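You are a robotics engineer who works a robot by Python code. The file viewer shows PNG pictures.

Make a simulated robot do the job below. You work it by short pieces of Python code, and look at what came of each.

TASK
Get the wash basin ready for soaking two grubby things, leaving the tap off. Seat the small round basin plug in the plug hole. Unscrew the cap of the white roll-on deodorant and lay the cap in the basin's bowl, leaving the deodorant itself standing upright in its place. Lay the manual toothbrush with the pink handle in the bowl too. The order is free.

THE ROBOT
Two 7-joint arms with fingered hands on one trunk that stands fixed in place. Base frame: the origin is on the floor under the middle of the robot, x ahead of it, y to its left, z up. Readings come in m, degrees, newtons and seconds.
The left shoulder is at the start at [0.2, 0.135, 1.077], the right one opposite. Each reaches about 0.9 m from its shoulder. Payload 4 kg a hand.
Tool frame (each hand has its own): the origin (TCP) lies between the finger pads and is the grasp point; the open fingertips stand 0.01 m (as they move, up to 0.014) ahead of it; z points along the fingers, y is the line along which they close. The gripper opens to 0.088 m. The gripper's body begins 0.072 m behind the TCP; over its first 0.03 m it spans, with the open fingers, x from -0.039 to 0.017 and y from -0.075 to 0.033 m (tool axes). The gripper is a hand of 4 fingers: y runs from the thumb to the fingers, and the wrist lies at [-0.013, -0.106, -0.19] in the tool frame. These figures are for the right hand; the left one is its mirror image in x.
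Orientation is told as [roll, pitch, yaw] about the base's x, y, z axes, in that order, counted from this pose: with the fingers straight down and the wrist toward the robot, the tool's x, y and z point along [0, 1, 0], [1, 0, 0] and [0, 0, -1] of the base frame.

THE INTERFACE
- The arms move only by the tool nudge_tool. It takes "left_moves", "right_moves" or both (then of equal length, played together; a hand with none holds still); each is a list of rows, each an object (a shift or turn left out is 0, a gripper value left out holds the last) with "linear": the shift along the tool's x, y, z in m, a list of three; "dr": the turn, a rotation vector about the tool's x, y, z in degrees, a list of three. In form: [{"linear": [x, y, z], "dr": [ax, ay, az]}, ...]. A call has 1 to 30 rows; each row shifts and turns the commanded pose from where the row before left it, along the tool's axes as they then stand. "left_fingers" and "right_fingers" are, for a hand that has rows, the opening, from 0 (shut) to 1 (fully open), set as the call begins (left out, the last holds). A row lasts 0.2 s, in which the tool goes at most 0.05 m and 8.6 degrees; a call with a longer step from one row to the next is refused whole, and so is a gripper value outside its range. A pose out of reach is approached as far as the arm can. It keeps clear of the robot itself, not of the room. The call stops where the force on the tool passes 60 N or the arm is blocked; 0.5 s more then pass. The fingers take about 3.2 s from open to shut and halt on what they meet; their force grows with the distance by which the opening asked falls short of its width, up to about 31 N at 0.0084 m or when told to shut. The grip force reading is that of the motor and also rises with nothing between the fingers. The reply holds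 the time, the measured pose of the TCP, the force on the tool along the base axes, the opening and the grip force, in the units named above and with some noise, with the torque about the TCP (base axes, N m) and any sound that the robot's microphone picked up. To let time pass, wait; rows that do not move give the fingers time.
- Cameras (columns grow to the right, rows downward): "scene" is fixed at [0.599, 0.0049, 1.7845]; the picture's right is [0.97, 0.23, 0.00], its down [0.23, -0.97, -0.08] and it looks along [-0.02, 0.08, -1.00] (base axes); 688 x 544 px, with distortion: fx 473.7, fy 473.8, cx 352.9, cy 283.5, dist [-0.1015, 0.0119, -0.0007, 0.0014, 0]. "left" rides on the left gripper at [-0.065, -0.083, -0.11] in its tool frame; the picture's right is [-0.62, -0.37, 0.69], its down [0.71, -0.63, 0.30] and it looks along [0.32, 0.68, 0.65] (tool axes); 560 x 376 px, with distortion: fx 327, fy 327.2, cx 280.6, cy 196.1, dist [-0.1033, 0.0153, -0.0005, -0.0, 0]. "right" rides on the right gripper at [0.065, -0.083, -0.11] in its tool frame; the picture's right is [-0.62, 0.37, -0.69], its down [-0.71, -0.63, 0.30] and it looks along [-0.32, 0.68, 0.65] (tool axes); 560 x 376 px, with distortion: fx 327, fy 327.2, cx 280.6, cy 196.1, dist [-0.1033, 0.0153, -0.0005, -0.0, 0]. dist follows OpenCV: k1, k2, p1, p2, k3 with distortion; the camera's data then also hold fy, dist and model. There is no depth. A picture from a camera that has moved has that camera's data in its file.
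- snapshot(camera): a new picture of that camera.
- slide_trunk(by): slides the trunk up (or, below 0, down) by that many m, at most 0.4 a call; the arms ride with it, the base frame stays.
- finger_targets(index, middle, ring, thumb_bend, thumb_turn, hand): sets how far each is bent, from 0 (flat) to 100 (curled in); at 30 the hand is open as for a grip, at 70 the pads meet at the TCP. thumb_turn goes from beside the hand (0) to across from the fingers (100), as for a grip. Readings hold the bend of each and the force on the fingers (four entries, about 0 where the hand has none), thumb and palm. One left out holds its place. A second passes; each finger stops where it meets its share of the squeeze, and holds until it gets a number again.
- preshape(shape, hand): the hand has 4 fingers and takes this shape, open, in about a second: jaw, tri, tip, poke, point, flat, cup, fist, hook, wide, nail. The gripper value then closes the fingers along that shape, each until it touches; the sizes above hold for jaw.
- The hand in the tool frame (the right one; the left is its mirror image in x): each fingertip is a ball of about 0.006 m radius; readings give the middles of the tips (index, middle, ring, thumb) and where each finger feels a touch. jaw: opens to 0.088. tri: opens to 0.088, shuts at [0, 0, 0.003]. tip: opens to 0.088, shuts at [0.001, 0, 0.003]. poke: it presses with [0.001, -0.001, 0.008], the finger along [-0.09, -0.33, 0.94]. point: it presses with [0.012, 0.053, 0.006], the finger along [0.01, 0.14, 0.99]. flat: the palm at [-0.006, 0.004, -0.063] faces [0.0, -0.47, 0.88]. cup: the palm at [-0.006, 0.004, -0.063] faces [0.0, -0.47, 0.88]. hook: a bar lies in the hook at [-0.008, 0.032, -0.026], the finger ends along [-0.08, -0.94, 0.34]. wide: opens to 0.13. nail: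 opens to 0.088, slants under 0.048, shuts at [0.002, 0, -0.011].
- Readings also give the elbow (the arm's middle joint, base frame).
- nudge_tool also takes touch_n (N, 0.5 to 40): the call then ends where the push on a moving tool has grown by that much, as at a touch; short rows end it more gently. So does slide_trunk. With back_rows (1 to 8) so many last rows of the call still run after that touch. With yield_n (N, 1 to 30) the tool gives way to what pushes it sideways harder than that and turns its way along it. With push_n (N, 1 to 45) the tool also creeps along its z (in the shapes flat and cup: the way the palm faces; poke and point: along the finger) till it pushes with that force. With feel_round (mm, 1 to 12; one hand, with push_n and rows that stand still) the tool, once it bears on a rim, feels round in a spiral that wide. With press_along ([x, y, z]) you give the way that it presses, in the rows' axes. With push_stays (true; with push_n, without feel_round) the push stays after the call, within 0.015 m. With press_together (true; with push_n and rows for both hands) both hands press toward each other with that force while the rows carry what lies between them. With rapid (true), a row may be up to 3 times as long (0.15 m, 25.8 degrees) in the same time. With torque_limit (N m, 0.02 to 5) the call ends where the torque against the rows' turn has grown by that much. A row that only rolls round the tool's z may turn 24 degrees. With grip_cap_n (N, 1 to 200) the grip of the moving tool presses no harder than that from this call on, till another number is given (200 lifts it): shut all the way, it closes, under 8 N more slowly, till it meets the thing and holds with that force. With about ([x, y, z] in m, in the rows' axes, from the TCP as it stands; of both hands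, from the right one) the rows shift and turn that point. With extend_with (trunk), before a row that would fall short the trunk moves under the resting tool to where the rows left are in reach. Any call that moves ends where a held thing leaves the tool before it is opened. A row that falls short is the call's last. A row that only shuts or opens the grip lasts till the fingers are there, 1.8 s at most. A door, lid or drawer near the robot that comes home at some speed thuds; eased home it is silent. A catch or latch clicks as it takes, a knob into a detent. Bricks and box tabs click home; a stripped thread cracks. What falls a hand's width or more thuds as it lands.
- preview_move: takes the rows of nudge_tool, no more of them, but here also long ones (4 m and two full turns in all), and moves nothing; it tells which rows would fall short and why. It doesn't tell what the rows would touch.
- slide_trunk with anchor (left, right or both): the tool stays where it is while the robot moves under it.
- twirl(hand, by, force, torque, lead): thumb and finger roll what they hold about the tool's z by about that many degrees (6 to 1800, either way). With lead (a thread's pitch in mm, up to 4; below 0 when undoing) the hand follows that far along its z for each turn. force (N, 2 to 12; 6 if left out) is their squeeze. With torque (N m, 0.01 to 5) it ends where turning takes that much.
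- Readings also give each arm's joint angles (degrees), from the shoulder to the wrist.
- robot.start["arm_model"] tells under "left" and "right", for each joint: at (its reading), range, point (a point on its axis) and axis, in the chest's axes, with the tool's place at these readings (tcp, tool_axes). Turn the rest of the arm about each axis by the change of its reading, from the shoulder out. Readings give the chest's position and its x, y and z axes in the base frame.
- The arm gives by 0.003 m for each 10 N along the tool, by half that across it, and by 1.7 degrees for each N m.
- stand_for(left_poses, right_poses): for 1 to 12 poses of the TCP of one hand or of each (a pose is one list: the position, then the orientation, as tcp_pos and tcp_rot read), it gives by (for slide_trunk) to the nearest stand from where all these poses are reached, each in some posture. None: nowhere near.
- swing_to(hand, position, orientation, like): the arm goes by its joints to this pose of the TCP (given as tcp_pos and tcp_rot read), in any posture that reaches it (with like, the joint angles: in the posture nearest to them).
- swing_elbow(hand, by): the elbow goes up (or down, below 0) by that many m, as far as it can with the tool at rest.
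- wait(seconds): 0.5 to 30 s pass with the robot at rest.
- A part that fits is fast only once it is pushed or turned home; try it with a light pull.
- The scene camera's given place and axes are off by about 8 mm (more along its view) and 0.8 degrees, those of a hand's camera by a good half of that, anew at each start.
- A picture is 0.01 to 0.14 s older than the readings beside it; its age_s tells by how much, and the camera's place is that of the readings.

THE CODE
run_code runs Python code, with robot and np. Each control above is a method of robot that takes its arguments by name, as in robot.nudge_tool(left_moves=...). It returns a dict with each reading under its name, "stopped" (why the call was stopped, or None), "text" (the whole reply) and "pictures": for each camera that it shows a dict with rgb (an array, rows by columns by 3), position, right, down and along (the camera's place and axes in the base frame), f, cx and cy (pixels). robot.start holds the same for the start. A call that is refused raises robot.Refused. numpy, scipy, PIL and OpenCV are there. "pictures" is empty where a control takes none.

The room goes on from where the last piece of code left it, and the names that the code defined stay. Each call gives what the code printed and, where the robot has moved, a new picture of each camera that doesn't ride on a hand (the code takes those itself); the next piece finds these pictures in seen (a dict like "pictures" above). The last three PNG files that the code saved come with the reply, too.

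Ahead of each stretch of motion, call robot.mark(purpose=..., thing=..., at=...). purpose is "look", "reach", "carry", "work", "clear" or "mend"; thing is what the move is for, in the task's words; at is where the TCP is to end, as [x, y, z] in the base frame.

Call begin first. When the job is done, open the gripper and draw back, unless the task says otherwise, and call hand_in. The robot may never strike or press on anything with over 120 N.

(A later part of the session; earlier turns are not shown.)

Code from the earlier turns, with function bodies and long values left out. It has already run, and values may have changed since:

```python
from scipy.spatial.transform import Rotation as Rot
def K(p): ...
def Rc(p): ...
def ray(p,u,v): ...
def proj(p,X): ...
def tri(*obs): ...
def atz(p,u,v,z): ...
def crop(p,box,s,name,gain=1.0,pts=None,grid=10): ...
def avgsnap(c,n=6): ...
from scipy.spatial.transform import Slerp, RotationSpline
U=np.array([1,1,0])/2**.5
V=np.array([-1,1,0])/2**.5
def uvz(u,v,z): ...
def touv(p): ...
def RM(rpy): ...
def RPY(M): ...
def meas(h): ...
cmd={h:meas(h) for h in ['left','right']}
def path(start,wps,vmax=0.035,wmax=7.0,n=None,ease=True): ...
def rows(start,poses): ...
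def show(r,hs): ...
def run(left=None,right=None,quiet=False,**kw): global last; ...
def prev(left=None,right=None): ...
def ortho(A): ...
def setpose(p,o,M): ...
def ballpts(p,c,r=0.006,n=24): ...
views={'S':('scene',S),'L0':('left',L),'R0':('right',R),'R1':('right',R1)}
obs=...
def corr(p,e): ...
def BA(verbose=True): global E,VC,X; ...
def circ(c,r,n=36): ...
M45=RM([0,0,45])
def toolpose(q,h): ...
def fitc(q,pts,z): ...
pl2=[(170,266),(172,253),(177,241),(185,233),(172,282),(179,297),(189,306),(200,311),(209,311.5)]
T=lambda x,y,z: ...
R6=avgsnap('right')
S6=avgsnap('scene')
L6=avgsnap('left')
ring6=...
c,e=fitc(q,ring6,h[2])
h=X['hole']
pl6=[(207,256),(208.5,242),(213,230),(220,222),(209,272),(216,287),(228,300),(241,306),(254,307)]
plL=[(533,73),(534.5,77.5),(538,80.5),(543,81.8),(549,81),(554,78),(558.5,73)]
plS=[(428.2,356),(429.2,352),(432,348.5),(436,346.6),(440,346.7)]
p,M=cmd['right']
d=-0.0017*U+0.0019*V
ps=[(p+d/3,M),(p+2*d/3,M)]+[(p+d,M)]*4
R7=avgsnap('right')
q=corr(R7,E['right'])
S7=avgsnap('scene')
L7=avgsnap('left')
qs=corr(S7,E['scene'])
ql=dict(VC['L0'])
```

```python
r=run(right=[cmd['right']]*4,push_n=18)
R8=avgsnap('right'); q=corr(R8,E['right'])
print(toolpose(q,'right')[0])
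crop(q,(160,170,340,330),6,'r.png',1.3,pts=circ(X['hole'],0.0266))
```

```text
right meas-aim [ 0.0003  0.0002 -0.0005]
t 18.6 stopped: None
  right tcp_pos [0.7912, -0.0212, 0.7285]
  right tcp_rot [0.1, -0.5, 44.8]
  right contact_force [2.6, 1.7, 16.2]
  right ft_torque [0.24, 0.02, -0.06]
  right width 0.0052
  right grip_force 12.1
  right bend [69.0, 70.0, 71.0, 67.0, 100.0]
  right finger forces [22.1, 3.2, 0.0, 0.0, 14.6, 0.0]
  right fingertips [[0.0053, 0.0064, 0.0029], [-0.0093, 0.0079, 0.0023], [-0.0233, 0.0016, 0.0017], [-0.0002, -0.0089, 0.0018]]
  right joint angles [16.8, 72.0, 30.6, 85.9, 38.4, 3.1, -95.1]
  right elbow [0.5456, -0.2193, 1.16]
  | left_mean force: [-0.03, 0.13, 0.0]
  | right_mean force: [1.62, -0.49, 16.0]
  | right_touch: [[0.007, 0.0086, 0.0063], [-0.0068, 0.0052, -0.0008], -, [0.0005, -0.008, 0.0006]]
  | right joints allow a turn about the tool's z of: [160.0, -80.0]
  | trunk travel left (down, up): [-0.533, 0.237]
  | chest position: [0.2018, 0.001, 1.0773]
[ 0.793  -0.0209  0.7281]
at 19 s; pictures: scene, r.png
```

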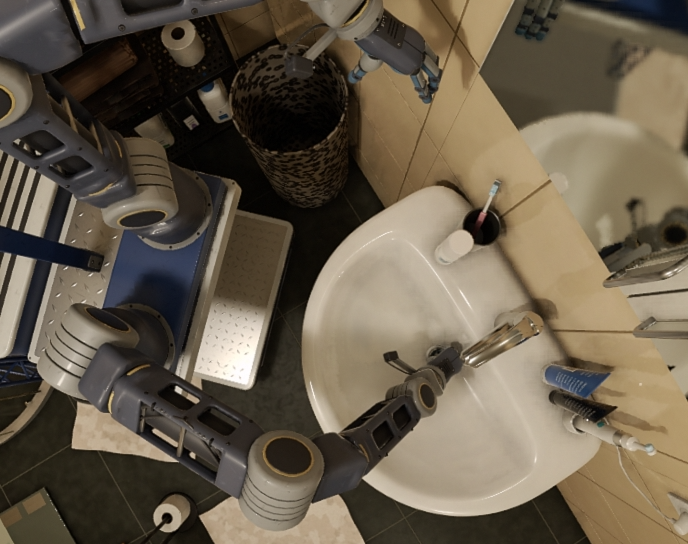

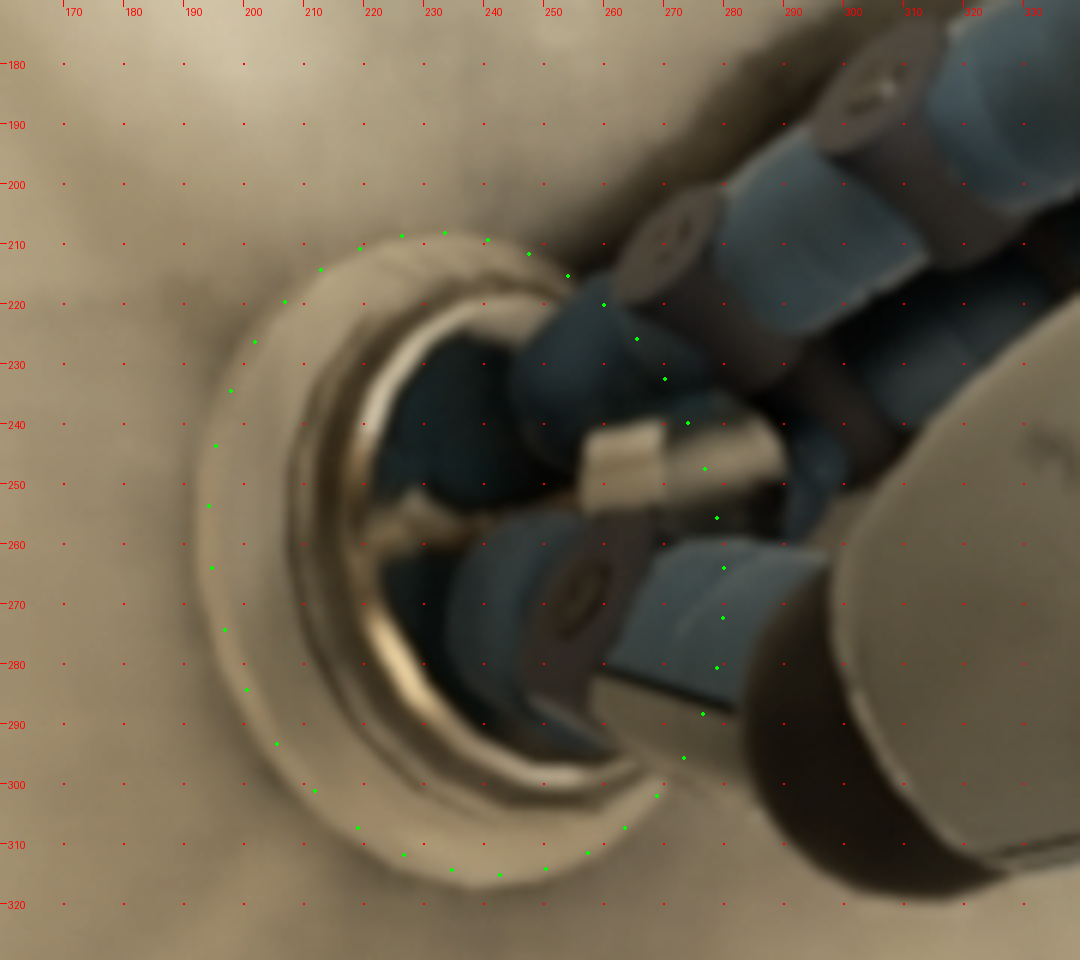

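```python
DEO=np.array([0.7377,0.1843,0.])
def segd(P,a,b):
    a=np.array(a);b=np.array(b);t=np.clip((P-a)@(b-a)/((b-a)@(b-a)),0,1); return np.linalg.norm(P-a-t[:,None]*(b-a),axis=1)
def cyld(P,c,r,z1):
    a=np.linalg.norm(P[:,:2]-np.array(c)[:2],axis=1)-r; b=P[:,2]-z1
    return np.where((a>0)&(b>0),np.hypot(a,b),np.maximum(a,b))
from scipy.spatial import cKDTree
def floorz(u,v):
    r2=((v+0.577)/0.265)**2+(np.minimum(u-0.55,0)/0.245)**2
    return 0.708+0.138*np.maximum(np.clip(r2,0,1),np.clip((u-0.578)/0.045,0,1))
gu,gv=np.meshgrid(np.arange(0.26,0.76,0.002),np.arange(-0.9,-0.26,0.004))
ins=((gv+0.577)/0.315)**2+(np.minimum(gu-0.55,0)/0.29)**2<1
tree=cKDTree(np.c_[gu[ins],gv[ins],floorz(gu,gv)[ins]])
def handsph(h,w):
    a=w/2+0.006; S=[]
    for x in (0.005,-0.009,-0.023):
        S+=[('tip',[x,a,0.003],0.007),('fing',[x*1.2,0.6*a+0.02,-0.017],0.009),('fing',[x*1.3,0.3*a+0.027,-0.04],0.01)]
    S+=[('ttip',[0,-a,0.002],0.008),('thumb',[0,-0.7*a-0.012,-0.02],0.011),('thumb',[0,-0.4*a-0.018,-0.045],0.015)]
    for x in (0.002,-0.022):
        S+=[('palm',[x,0.018,-0.066],0.018),('palm',[x,-0.005,-0.085],0.02),('palm',[x,-0.028,-0.085],0.02)]
    ax=np.array([0,0.6025,0.798]); wr=np.array([-0.013,-0.106,-0.19])
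    S+=[('flange',wr+ax*0.095,0.037),('flange',wr+ax*0.06,0.04),('wrist',wr,0.058),('cam',[0.067,-0.087,-0.114],0.025),('cam',[0.04,-0.08,-0.125],0.02)]
    C=np.array([s[1] for s in S],float)*([1,1,1] if h=='right' else [-1,1,1])
    return [s[0] for s in S],C,np.array([s[2] for s in S])
DEOTOP=0.998
def clear(h,poses,w,other=None):
    n,C,rad=handsph(h,w); best={}
    for i,(p,M) in enumerate(poses):
        P=p+C@M.T; Q=touv(P)
        D={'wall':0.757-Q[:,0],'basin':tree.query(Q)[0],'spout':segd(Q,[0.572,-0.578,0.918],[0.68,-0.578,0.90])-0.02,'lever':segd(Q,[0.57,-0.578,0.978],[0.68,-0.578,0.97])-0.016,
           'tap':cyld(Q,[0.685,-0.577],0.028,0.99),'deo':cyld(P,DEO,0.0208,DEOTOP),'cup':cyld(P,X['cup'],0.034,0.951),'brush':segd(P,X['pink'],X['head'])-0.005,'plug':cyld(P,X['hole'],0.008,0.736)}
        if other is not None:
            o=other[1][min(i,len(other[1])-1)]; n2,C2,r2=handsph(other[0],other[2]); P2=o[0]+C2@o[1].T
            D['other']=(np.linalg.norm(P[:,None]-P2[None],axis=2)-r2).min(1)
        for k,d in D.items():
            d=d-rad; j=d.argmin()
            if k not in best or d[j]<best[k][0]: best[k]=(round(float(d[j]),3),n[j],i)
    print(h,best)
def side(az,alpha,h='right'):
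    a=np.radians(az);al=np.radians(alpha)
    z=np.array([np.cos(a)*np.cos(al),np.sin(a)*np.cos(al),-np.sin(al)]); y=np.array([np.sin(a),-np.cos(a),0])*(1 if h=='right' else -1)
    return np.array([np.cross(y,z),y,z]).T
MH=side(60,20); print(RPY(MH))
HOLD=(DEO+[0,0,0.908]+0.001*MH[:,2],MH)
PRE=(HOLD[0]-0.05*MH[:,2],MH)
def mix(A,B,s): return Slerp([0,1],Rot.from_matrix([A,B]))(s).as_matrix()
st=(uvz(0.545,-0.575,0.73),M45)
WR=[(uvz(0.538,-0.574,0.762),M45),(uvz(0.505,-0.54,0.825),mix(M45,MH,0.2)),(uvz(0.535,-0.455,0.905),mix(M45,MH,0.75)),PRE]
ps=path(st,WR); print(len(ps)); clear('right',ps,0.04); clear('right',ps[3:]+[HOLD],0.07)
prev(right=WR+[HOLD])
LH=(DEO+[0,0,1.035],RM([0,0,-40]))
pl=path(cmd['left'],[LH]); clear('left',pl,0.088)
turn=[(DEO+[0,0,0.98],RM([0,0,a])) for a in range(-40,111,10)]
clear('left',turn,0.06,('right',[HOLD],0.04))
prev(right=WR+[HOLD]*(1+len(turn)),left=[LH]*5+turn)
```

```text
[ 70.   0. -30.]
18
right {'wall': (0.131, 'tip', 17), 'basin': (0.007, 'fing', 0), 'spout': (0.03, 'palm', 3), 'lever': (0.064, 'palm', 7), 'tap': (0.07, 'fing', 0), 'deo': (0.021, 'tip', 17), 'cup': (0.061, 'tip', 17), 'brush': (0.117, 'tip', 17), 'plug': (0.007, 'tip', 0)}
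right {'wall': (0.082, 'tip', 15), 'basin': (0.032, 'tip', 15), 'spout': (0.028, 'fing', 3), 'lever': (0.061, 'fing', 6), 'tap': (0.097, 'fing', 0), 'deo': (0.012, 'ttip', 15), 'cup': (0.021, 'tip', 15), 'brush': (0.085, 'ttip', 15), 'plug': (0.065, 'tip', 0)}
every row is in reach
right fingertips at the last pose, as now bent (base frame): [[0.745, 0.187, 0.901], [0.743, 0.182, 0.888], [0.735, 0.18, 0.876], [0.73, 0.193, 0.897]]
left {'wall': (0.043, 'wrist', 10), 'basin': (0.179, 'tip', 10), 'spout': (0.158, 'tip', 10), 'lever': (0.126, 'tip', 10), 'tap': (0.111, 'tip', 10), 'deo': (0.038, 'ttip', 10), 'cup': (0.079, 'tip', 10), 'brush': (0.087, 'tip', 7), 'plug': (0.331, 'tip', 10)}
left {'wall': (0.043, 'wrist', 0), 'basin': (0.124, 'tip', 0), 'spout': (0.139, 'tip', 0), 'lever': (0.103, 'cam', 13), 'tap': (0.091, 'cam', 15), 'deo': (0.006, 'thumb', 15), 'cup': (0.019, 'tip', 2), 'brush': (0.033, 'tip', 7), 'plug': (0.287, 'ttip', 14), 'other': (0.027, 'ttip', 12)}
every row is in reach
left fingertips at the last pose, as now bent (base frame): [[0.725, 0.232, 0.98], [0.711, 0.228, 0.979], [0.698, 0.223, 0.982], [0.754, 0.137, 0.981]]
right fingertips at the last pose, as now bent (base frame): [[0.745, 0.187, 0.901], [0.743, 0.182, 0.888], [0.735, 0.18, 0.876], [0.73, 0.193, 0.897]]
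at 19 s; pictures: scene
```

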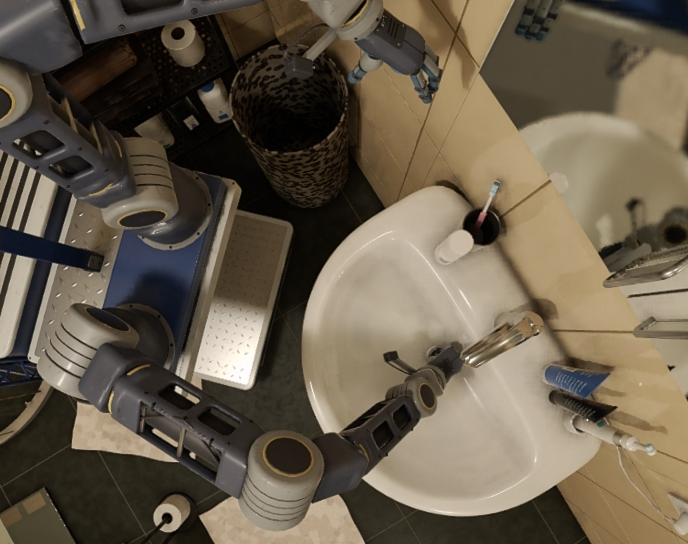

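```python
robot.mark(purpose='clear',thing='basin plug',at=[float(a) for a in uvz(0.535,-0.572,0.768).round(3)])
p,M=cmd['right']
r=run(right=[(p+[0.0002,0,0.003],M),(p+[0.0004,0,0.0055],M)])
cmd['right']=(cmd['right'][0]*0+meas('right')[0],RM([0,0,45]))
```

```text
right meas-aim [-0.001  -0.0003 -0.0052]
t 19.3 stopped: None
  right tcp_pos [0.7906, -0.0215, 0.7288]
  right tcp_rot [0.2, -0.4, 44.8]
  right contact_force [2.8, 0.6, 6.4]
  right ft_torque [0.14, -0.02, -0.05]
  right width 0.0047
  right grip_force 12.3
  right bend [68.0, 70.0, 71.0, 67.0, 100.0]
  right finger forces [15.9, 2.8, 0.0, 0.1, 11.1, 0.0]
  right fingertips [[0.005, 0.0068, 0.0038], [-0.0093, 0.0079, 0.0023], [-0.0233, 0.0016, 0.0017], [-0.001, -0.009, 0.0014]]
  right joint angles [16.7, 71.7, 30.3, 86.1, 38.3, 3.2, -94.8]
  right elbow [0.5425, -0.2179, 1.1612]
  | right_touch: [[0.006, 0.0077, 0.0052], [-0.0067, 0.0058, -0.0013], -, [0.0001, -0.0068, -0.0018]]
  | right joints allow a turn about the tool's z of: [160.0, -80.0]
  | trunk travel left (down, up): [-0.533, 0.237]
  | chest position: [0.2022, 0.001, 1.0771]
at 19 s; pictures: scene
```

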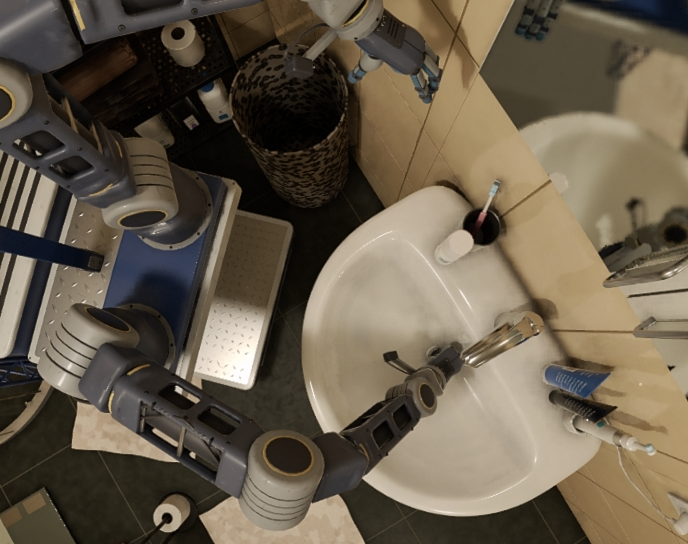

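```python
p,M=cmd['right']
r=run(right=[(p+[0.0005,0,0.0025],M),(p+[0.001,0,0.0045],M)])
if r['right_contact_force'][2]<3:
    cmd['right']=(meas('right')[0],M45); p=cmd['right'][0]
    ps=[(p,M45)]*3+path((p,M45),[(p+[0,0,0.016],M45),(uvz(0.533,-0.571,0.768),M45)],n=4)
    r=run(right=ps,right_fingers=0.3)
    R9=avgsnap('right'); q=corr(R9,E['right'])
    print(toolpose(q,'right')[0])
    crop(q,(140,170,320,330),6,'r.png',1.3)
    S9=avgsnap('scene'); L9=avgsnap('left')
    qs=corr(S9,E['scene']); ql=dict(VC['L0']); ql['rgb']=L9['rgb']
    crop(qs,(416,336,461,381),16,'s.png',1.2,pts=circ(h,0.0266,24),grid=5)
    crop(ql,(515,45,560,95),14,'l.png',1.5,pts=circ(h,0.0266,24),grid=5)
```

```text
right meas-aim [ 0.0009 -0.0008 -0.0037]
t 20.1 stopped: None
  right tcp_pos [0.7925, -0.0223, 0.7296]
  right tcp_rot [-0.1, 0.1, 44.9]
  right contact_force [0.6, 0.4, -0.3]
  right ft_torque [0.0, 0.0, -0.01]
  right width 0.0047
  right grip_force 12.0
  right bend [68.0, 70.0, 71.0, 67.0, 100.0]
  right finger forces [10.5, 2.1, 0.0, 0.1, 10.9, 0.0]
  right fingertips [[0.005, 0.0076, 0.0042], [-0.0093, 0.0079, 0.0023], [-0.0233, 0.0016, 0.0017], [-0.001, -0.009, 0.0014]]
  right joint angles [16.1, 71.3, 29.5, 86.0, 38.4, 3.6, -94.4]
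  right elbow [0.5442, -0.2157, 1.1639]
  | right_touch: [[0.0037, 0.0083, 0.0012], [-0.0061, 0.0065, -0.0005], -, [0.0001, -0.0069, -0.0007]]
  | right joints allow a turn about the tool's z of: [160.0, -80.0]
  | trunk travel left (down, up): [-0.533, 0.237]
  | chest position: [0.2023, 0.001, 1.0771]
right meas-aim [-0.0017  0.0005  0.0006]
t 22.8 stopped: None
  right tcp_pos [0.7789, -0.0264, 0.7686]
  right tcp_rot [-0.2, 0.0, 44.9]
  right contact_force [0.1, 0.1, 0.2]
  right ft_torque [0.03, 0.01, -0.04]
  right width 0.0295
  right grip_force 0.1
  right bend [58.0, 58.0, 58.0, 57.0, 100.0]
  right finger forces [0.1, 0.0, 0.0, 0.0, 0.0, 0.0]
  right fingertips [[0.005, 0.0195, 0.0026], [-0.0092, 0.0205, 0.0029], [-0.024, 0.0196, 0.0007], [0.0006, -0.02, 0.0021]]
  right joint angles [17.9, 65.1, 30.3, 92.2, 38.5, 3.4, -92.9]
  right elbow [0.5284, -0.2208, 1.2036]
  | right joints allow a turn about the tool's z of: [180.0, -100.0]
  | trunk travel left (down, up): [-0.533, 0.237]
  | chest position: [0.2023, 0.001, 1.0771]
[ 0.7792 -0.0267  0.7694]
at 23 s; pictures: scene, r.png, s.png, l.png
```

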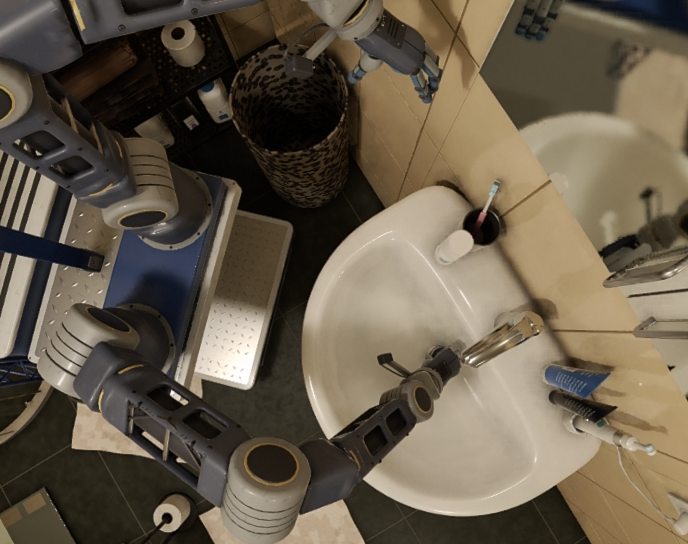

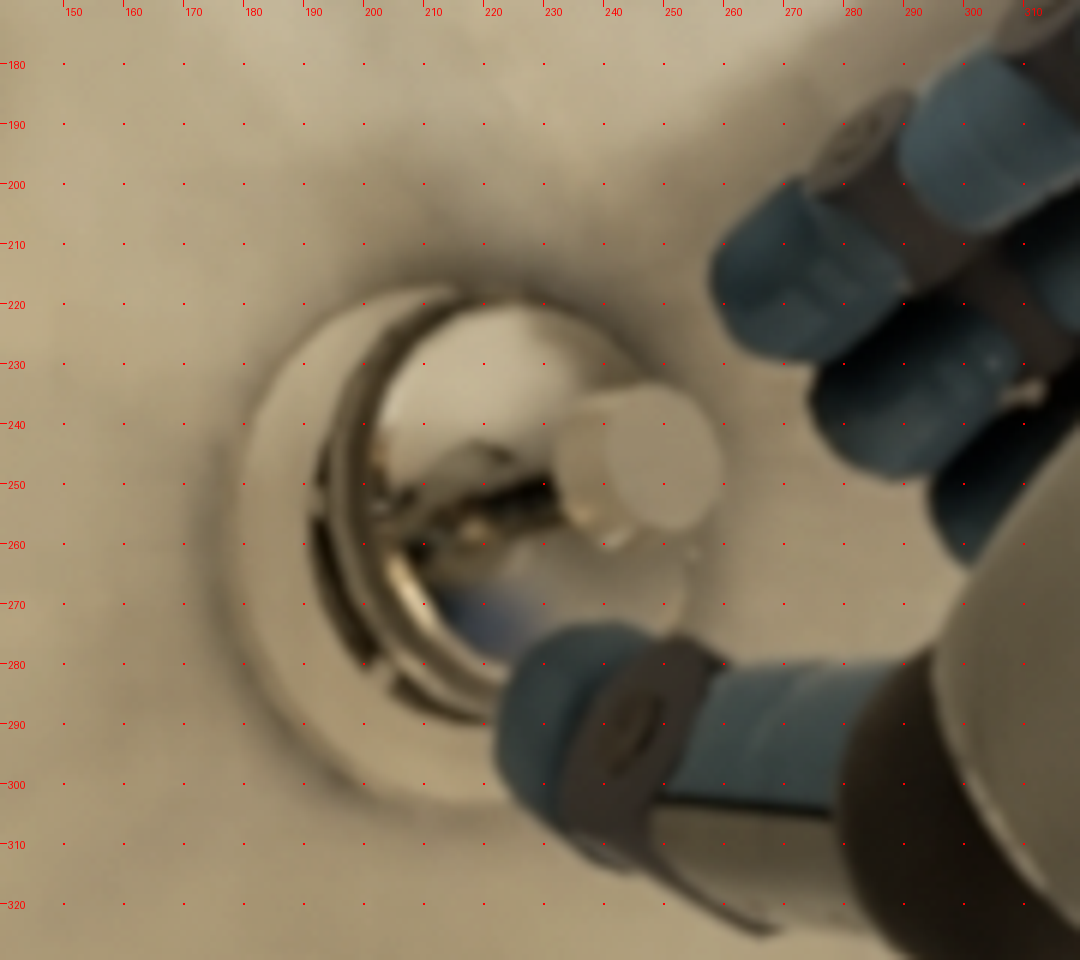

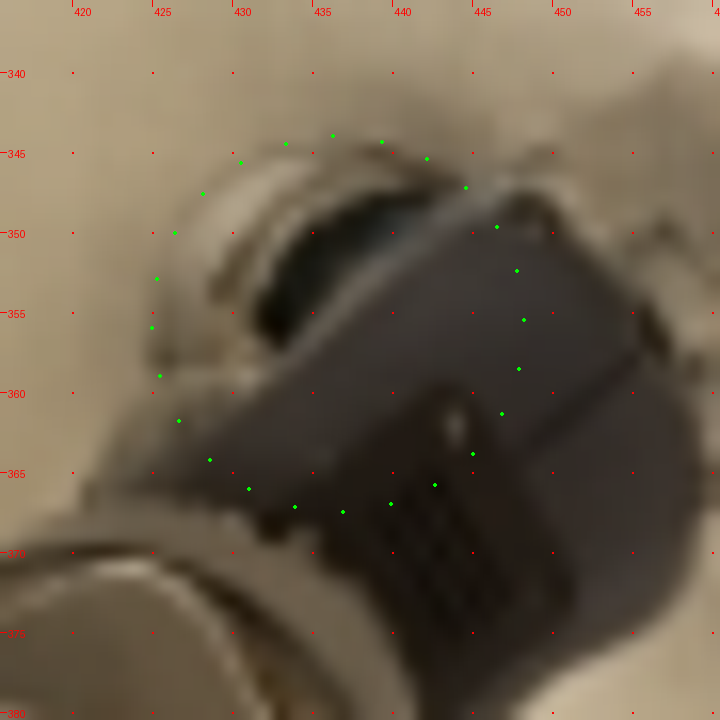

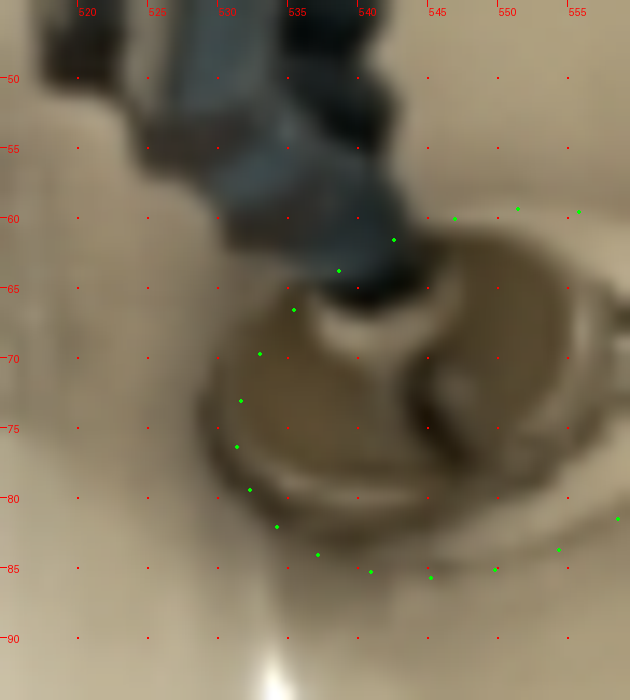

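```python
views['R9']=('right',R9)
ring9=[(178.5,255),(181,239),(188,227),(198,219.5),(211,217),(180,271),(186,286),(197,298),(210,303),(220,303.3)]
c,e=fitc(q,ring9,h[2]); print(c,e); obs['hole']['R9']=tuple(proj(q,[c[0],c[1],h[2]])[0])
obs['knob9']={'L0':(541.5,63.5,1.5),'R9':(250,245.3)}
obs['disc9']={'L0':(543.3,70),'R9':(228.3,251.5)}
BA(False); h=X['hole']; print('hole',touv(h),'knob',touv(X['knob9']),'disc',touv(X['disc9']))
pl9=[(194,250),(196,236),(203,224),(212,218.5),(196,265),(202,277),(211,285),(221,288.5)]
plL=[(529,75),(531,79.5),(535,82),(540,83),(546,82),(553,79),(558,73)]
plS=[(429.8,356),(430.3,352),(432.5,348),(436,345.5),(440,345)]
for dz in [0.002,0.004,0.006]:
    print(dz,[ (touv(np.r_[fitc(c_,pp,h[2]+dz)[0][:2],0]-h)[:2],round(fitc(c_,pp,h[2]+dz)[0][2],4)) for c_,pp in ((VC['R9'],pl9),(VC['L0'],plL),(VC['S'],plS))])
p,M=toolpose(VC['R9'],'right'); print(p,'knob in tool',M.T@(X['knob9']-p),'hole in tool',M.T@(h-p))
crop(VC['R9'],(160,200,280,320),9,'r.png',1.3,pts=circ(h,0.0185)+circ(h,0.027))
```

```text
[ 0.7966 -0.0198  0.027 ] 0.0005458655644463573
hole [ 0.5485 -0.5771  0.7084] knob [ 0.5553 -0.5794  0.7335] disc [ 0.5546 -0.5785  0.7138]
0.002 [(array([ 0.0064, -0.0016]), np.float64(0.0229)), (array([ 0.0066, -0.0024]), np.float64(0.0232)), (array([ 0.0067, -0.0015]), np.float64(0.0225))]
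0.004 [(array([ 0.0052, -0.0008]), np.float64(0.0226)), (array([ 0.0065, -0.0011]), np.float64(0.0231)), (array([ 0.0064, -0.0014]), np.float64(0.0225))]
0.006 [(array([0.0039, 0.    ]), np.float64(0.0224)), (array([0.0064, 0.0004]), np.float64(0.023)), (array([ 0.0062, -0.001 ]), np.float64(0.0224))]
[ 0.7791 -0.027   0.7693] knob in tool [-0.0092  0.0235  0.0358] hole in tool [-0.0069  0.0167  0.0609]
at 23 s; pictures: r.png
```

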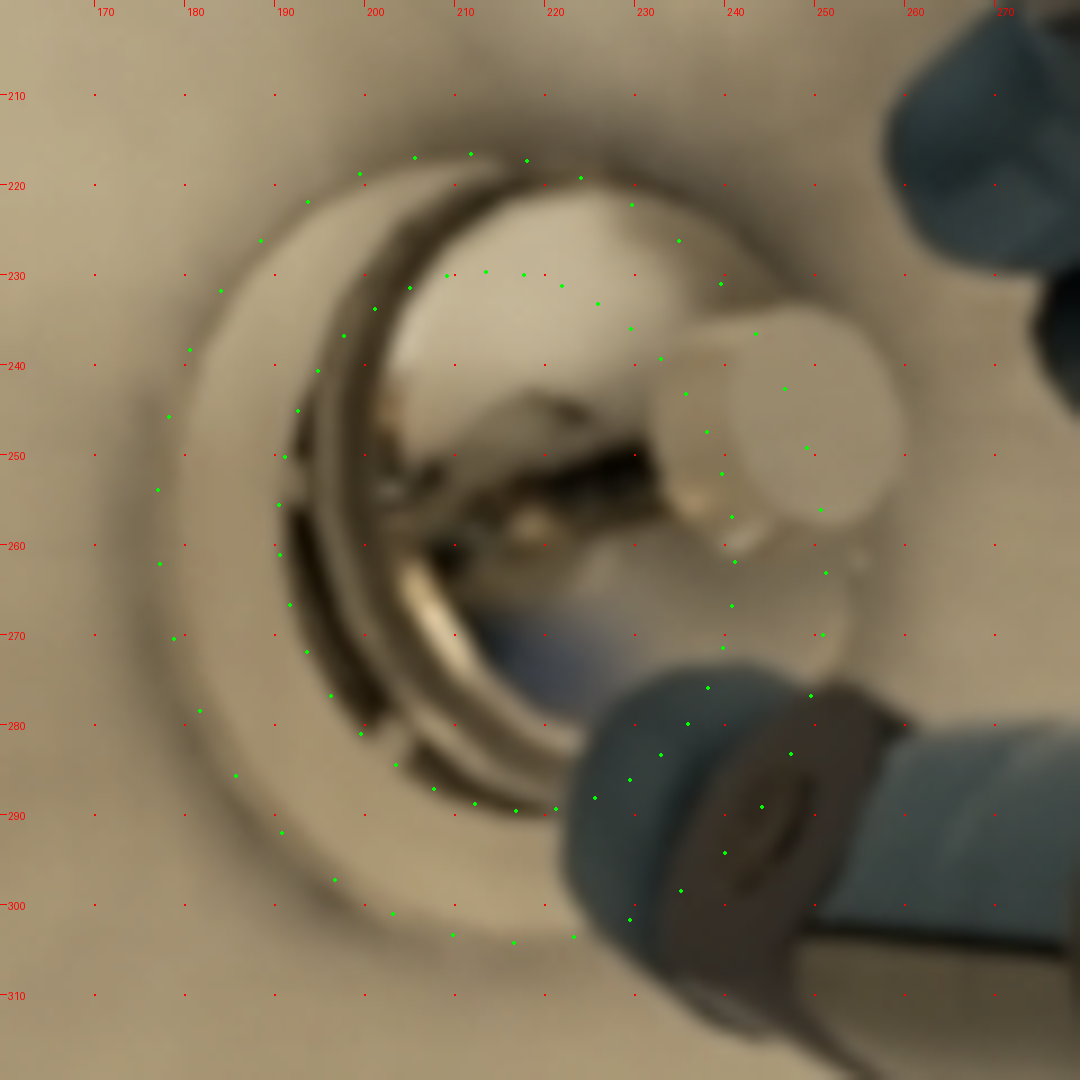

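```python
robot.mark(purpose='mend',thing='basin plug',at=[0.795,-0.020,0.732])
c0=cmd['right'][0].copy()
T=lambda x,y,z:(c0+M45@np.array([x,y,z]),M45)
ps=path(cmd['right'],[T(-0.007,0.0205,0.02),T(-0.0078,0.0218,0.0368)],n=5)
clear('right',ps,0.03)
r=run(right=ps,quiet=True); print(r['right_contact_force'],r['right_finger forces'])
r=run(right=[T(-0.0072,0.0195,0.0368),T(-0.0066,0.0172,0.0368),T(-0.0064,0.016,0.0368),T(-0.0064,0.016,0.0368)],right_fingers=0.0,grip_cap_n=8)
def plugcheck():
    global q,qs,ql,Rn
    Rn=avgsnap('right'); q=corr(Rn,E['right']); print(toolpose(q,'right')[0])
    crop(q,(160,170,340,330),6,'r.png',1.3)
    qs=corr(avgsnap('scene'),E['scene']); ql=dict(VC['L0']); ql['rgb']=avgsnap('left')['rgb']
    crop(qs,(416,336,461,381),16,'s.png',1.2,pts=circ(h+[0,0,0.002],0.0225,24),grid=5)
    crop(ql,(515,45,560,95),14,'l.png',1.5,pts=circ(h+[0,0,0.002],0.023,24)+[h+[0,0,0.026]],grid=5)
plugcheck()
```

```text
right {'wall': (0.159, 'fing', 4), 'basin': (-0.005, 'fing', 4), 'spout': (0.03, 'flange', 1), 'lever': (0.056, 'wrist', 2), 'tap': (0.059, 'fing', 3), 'deo': (0.161, 'fing', 2), 'cup': (0.18, 'fing', 4), 'brush': (0.271, 'palm', 0), 'plug': (-0.001, 'ttip', 4)}
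right meas-aim [-0.0017 -0.0024  0.0021]
[-8.4, -7.9, 6.2] [0.0, 12.9, 0.0, 0.0, 0.0, 0.0]
right meas-aim [-0.0021  0.0004 -0.    ]
t 25.5 stopped: None
  right tcp_pos [0.7944, -0.0197, 0.7312]
  right tcp_rot [-0.1, 0.1, 45.0]
  right contact_force [0.1, 0.1, -0.2]
  right ft_torque [-0.01, 0.0, 0.0]
  right width 0.0052
  right grip_force 5.2
  right bend [65.0, 70.0, 71.0, 67.0, 100.0]
  right finger forces [2.0, 0.7, 0.0, 0.0, 2.7, 0.1]
  right fingertips [[0.0046, 0.011, 0.003], [-0.0085, 0.0053, 0.003], [-0.023, 0.0021, -0.0002], [0.0002, -0.0101, 0.0022]]
  right joint angles [15.5, 71.1, 29.1, 85.5, 37.2, 4.0, -92.6]
  right elbow [0.546, -0.2117, 1.1625]
  | right_touch: [[0.0032, 0.0088, -0.0013], [-0.0069, 0.0053, -0.0003], -, [0.001, -0.0058, -0.0009]]
  | right joints allow a turn about the tool's z of: [160.0, -80.0]
  | trunk travel left (down, up): [-0.533, 0.237]
  | chest position: [0.2024, 0.001, 1.0771]
[ 0.7937 -0.0191  0.732 ]
at 25 s; pictures: scene, r.png, s.png, l.png
```

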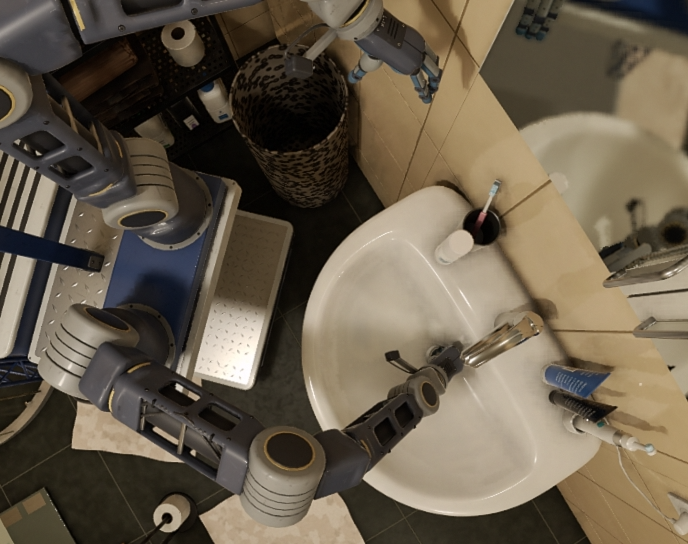

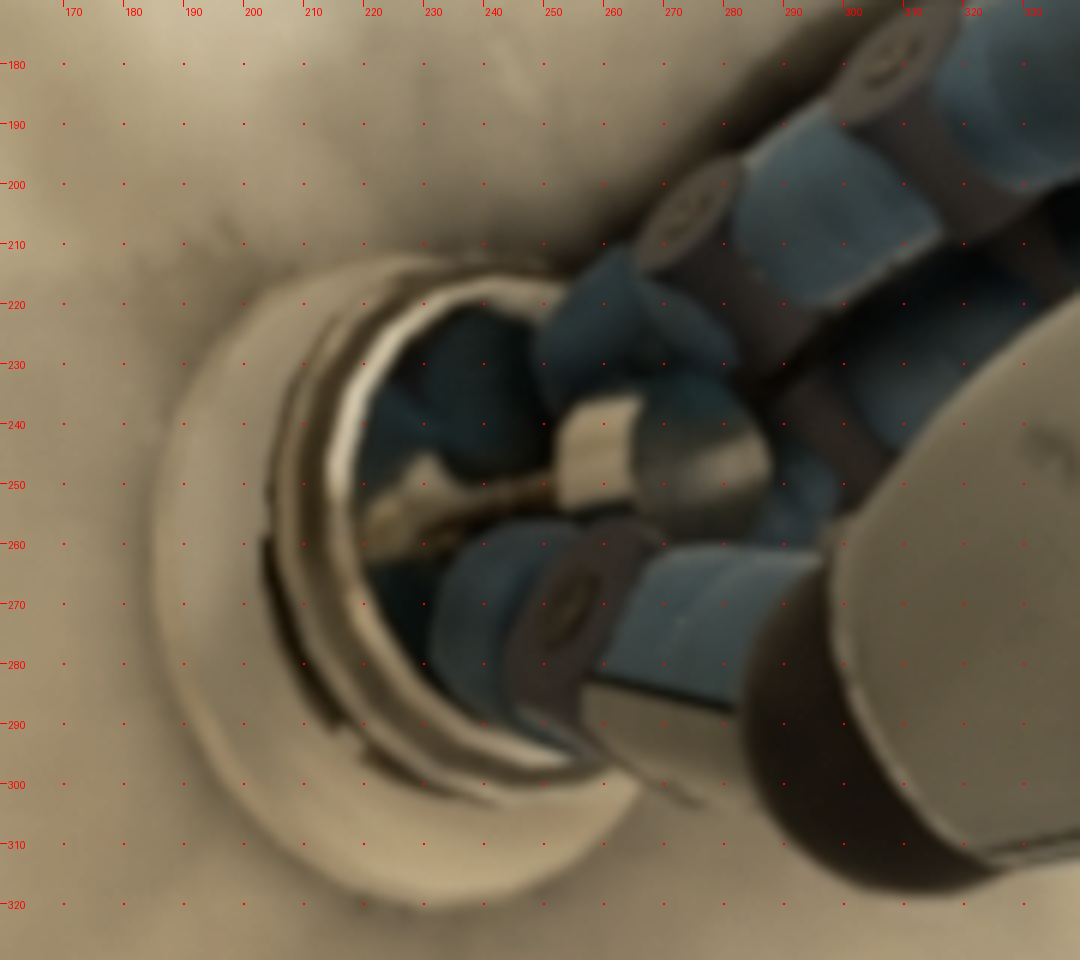

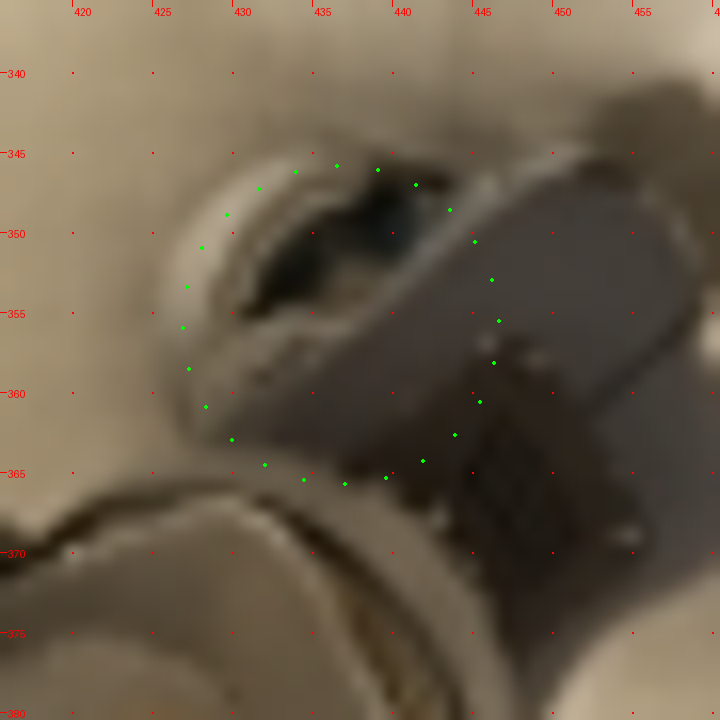

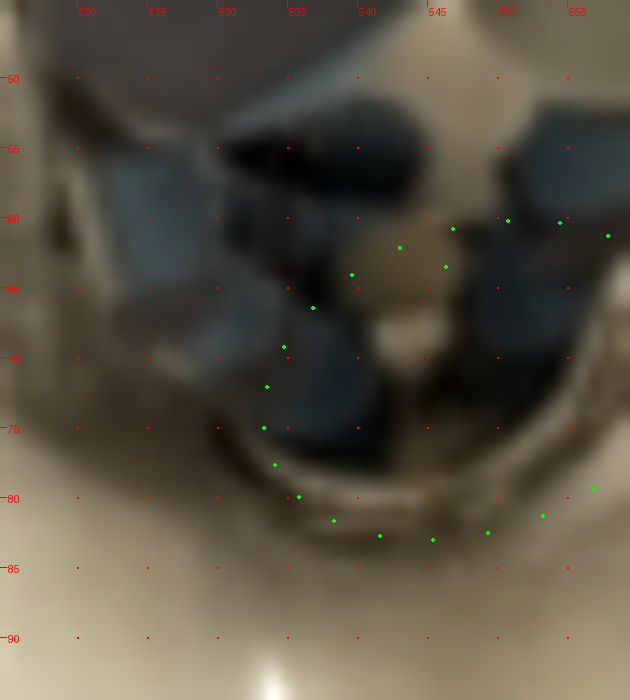

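```python
ringn=[(184.5,262),(187,243),(196,225),(210,214.5),(225,211.5),(187,282),(196,300),(211,314.5),(232,320.7),(250,316),(261,306)]
c,e=fitc(q,ringn,h[2]); print(c,e)
pln=[(205,255),(206.5,241),(212,227),(222,216),(207,270),(214,285),(226,297),(240,302.5)]
plL=[(530.5,75),(532.5,79.5),(536,82),(541,83),(547,82),(554,78.5),(558.5,73)]
offs=[touv(np.r_[fitc(q,pln,h[2]+0.0025)[0][:2]-c[:2],0]),touv(np.r_[fitc(ql,plL,h[2]+0.0025)[0][:2]-h[:2],0])]
print(offs)
o=np.mean(offs,0); d=-uvz(o[0]+0.0003,o[1],0); print(d)
assert np.linalg.norm(d)<0.007
p,M=cmd['right']
r=run(right=[(p+d*s,M) for s in (0.3,0.7,1.0)])
plugcheck()
```

```text
[ 0.7937 -0.0199  0.0269] 0.0003177122160305211
[array([ 0.0061, -0.002 ,  0.    ]), array([ 0.0054, -0.0007,  0.    ])]
[-0.0052 -0.0033 -0.    ]
right meas-aim [-0.001   0.0008  0.0017]
t 26.6 stopped: None
  right tcp_pos [0.7902, -0.0226, 0.7329]
  right tcp_rot [-0.1, 0.1, 45.0]
  right contact_force [0.2, -0.7, 0.2]
  right ft_torque [0.03, -0.02, -0.01]
  right width 0.0036
  right grip_force 6.5
  right bend [65.0, 71.0, 71.0, 68.0, 100.0]
  right finger forces [6.1, 4.2, 0.1, 0.0, 4.9, 0.0]
  right fingertips [[0.0052, 0.0118, 0.0031], [-0.0093, 0.0027, 0.0034], [-0.023, 0.0021, -0.0002], [0.0005, -0.0078, 0.0017]]
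  right joint angles [16.7, 70.9, 30.0, 86.9, 36.7, 3.1, -93.0]
  right elbow [0.5418, -0.2189, 1.1659]
  | right_touch: [[0.0045, 0.0109, 0.0008], [-0.0069, 0.005, 0.0001], -, [0.0011, -0.0048, -0.0008]]
  | right joints allow a turn about the tool's z of: [160.0, -80.0]
  | trunk travel left (down, up): [-0.533, 0.237]
  | chest position: [0.2023, 0.001, 1.0771]
[ 0.7909 -0.0221  0.7331]
at 27 s; pictures: scene, r.png, s.png, l.png
```

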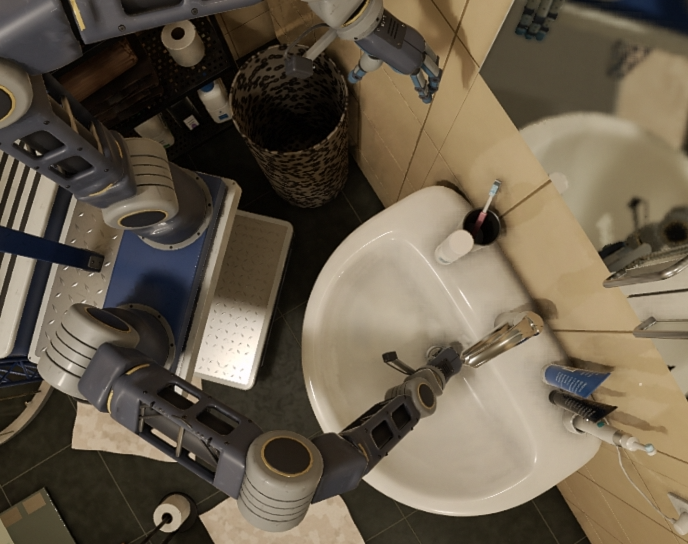

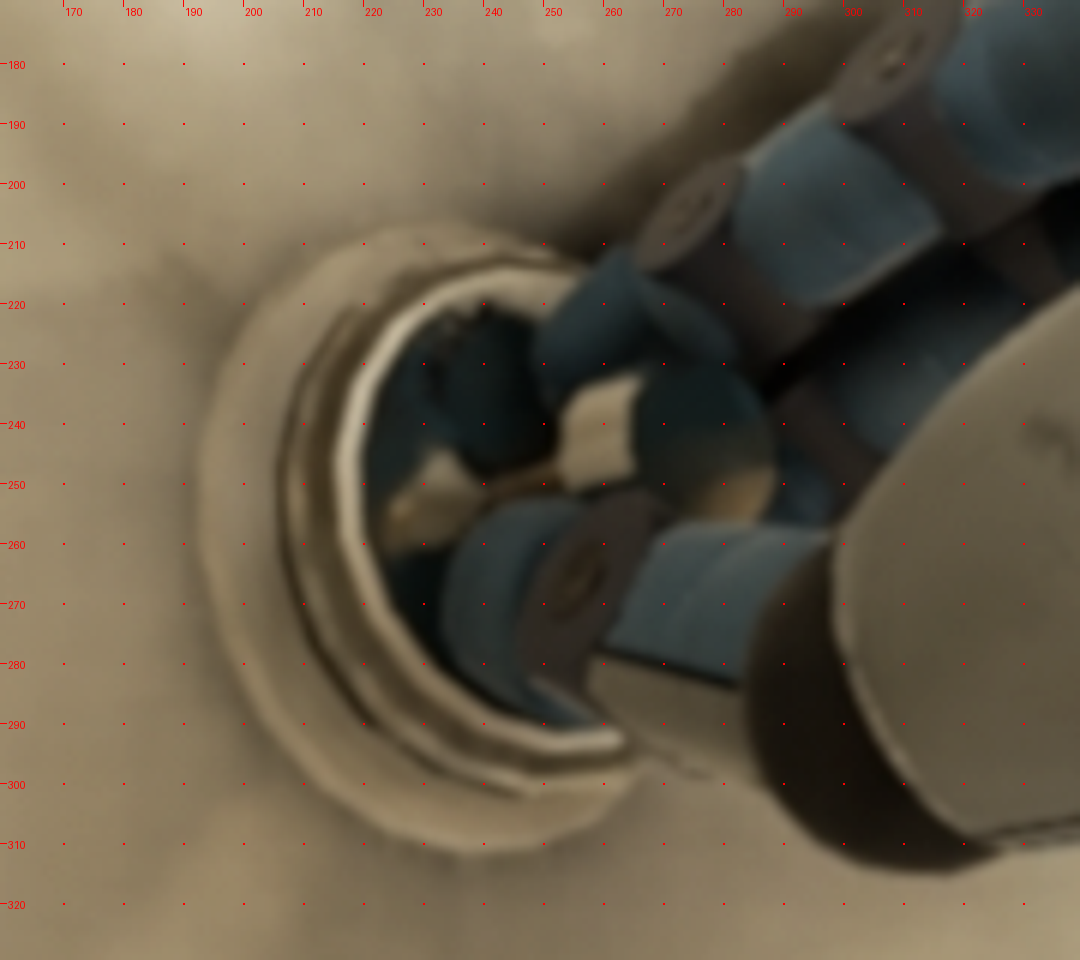

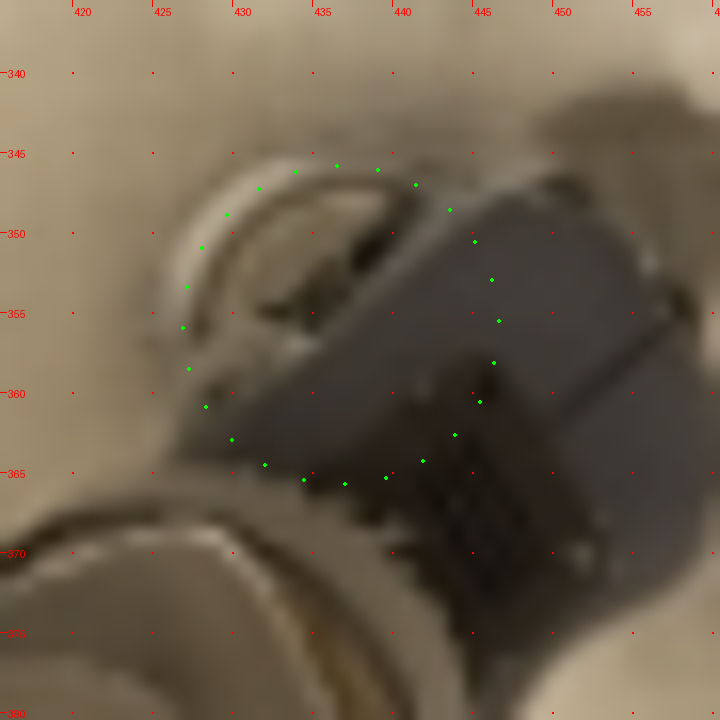

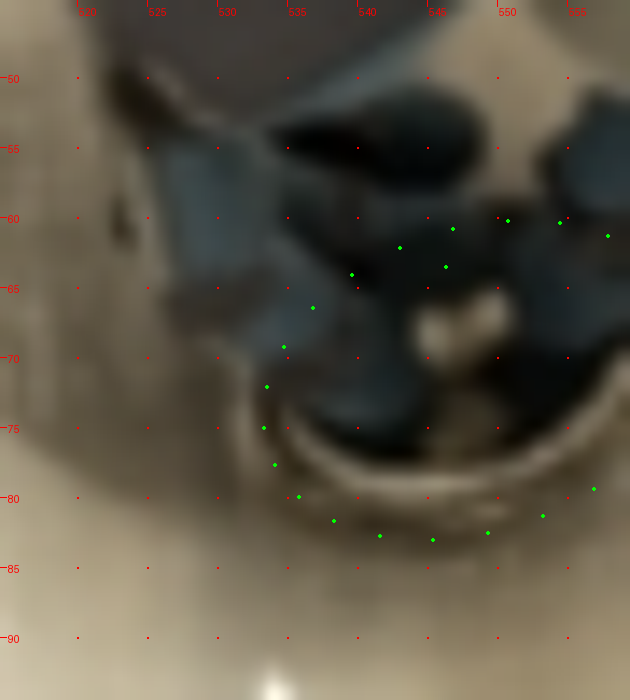

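```python
robot.mark(purpose='clear',thing='basin plug',at=[0.785,-0.024,0.765])
r=run(right=[cmd['right']],right_fingers=0.28)
plugcheck()
```

```text
right meas-aim [-0.001   0.0009  0.0018]
t 28.1 stopped: None
  right tcp_pos [0.7902, -0.0225, 0.733]
  right tcp_rot [-0.1, 0.1, 45.0]
  right contact_force [1.1, 0.0, 0.2]
  right ft_torque [0.0, 0.01, 0.01]
  right width 0.026
  right grip_force 0.0
  right bend [57.0, 57.0, 59.0, 58.0, 100.0]
  right finger forces [0.0, 0.2, 0.0, 0.0, 0.1, 0.0]
  right fingertips [[0.0049, 0.02, 0.0044], [-0.0096, 0.0197, 0.0029], [-0.0233, 0.0188, 0.0002], [0.0001, -0.0193, 0.003]]
  right joint angles [16.7, 70.9, 30.0, 86.9, 36.7, 3.2, -93.0]
  right elbow [0.5418, -0.2189, 1.1659]
  | left_mean force: [0.05, 0.02, 0.2]
  | right_mean force: [-0.13, -0.06, -0.18]
  | right joints allow a turn about the tool's z of: [160.0, -80.0]
  | trunk travel left (down, up): [-0.533, 0.237]
  | chest position: [0.2023, 0.001, 1.0771]
[ 0.791  -0.0221  0.7331]
at 28 s; pictures: scene, r.png, s.png, l.png
```

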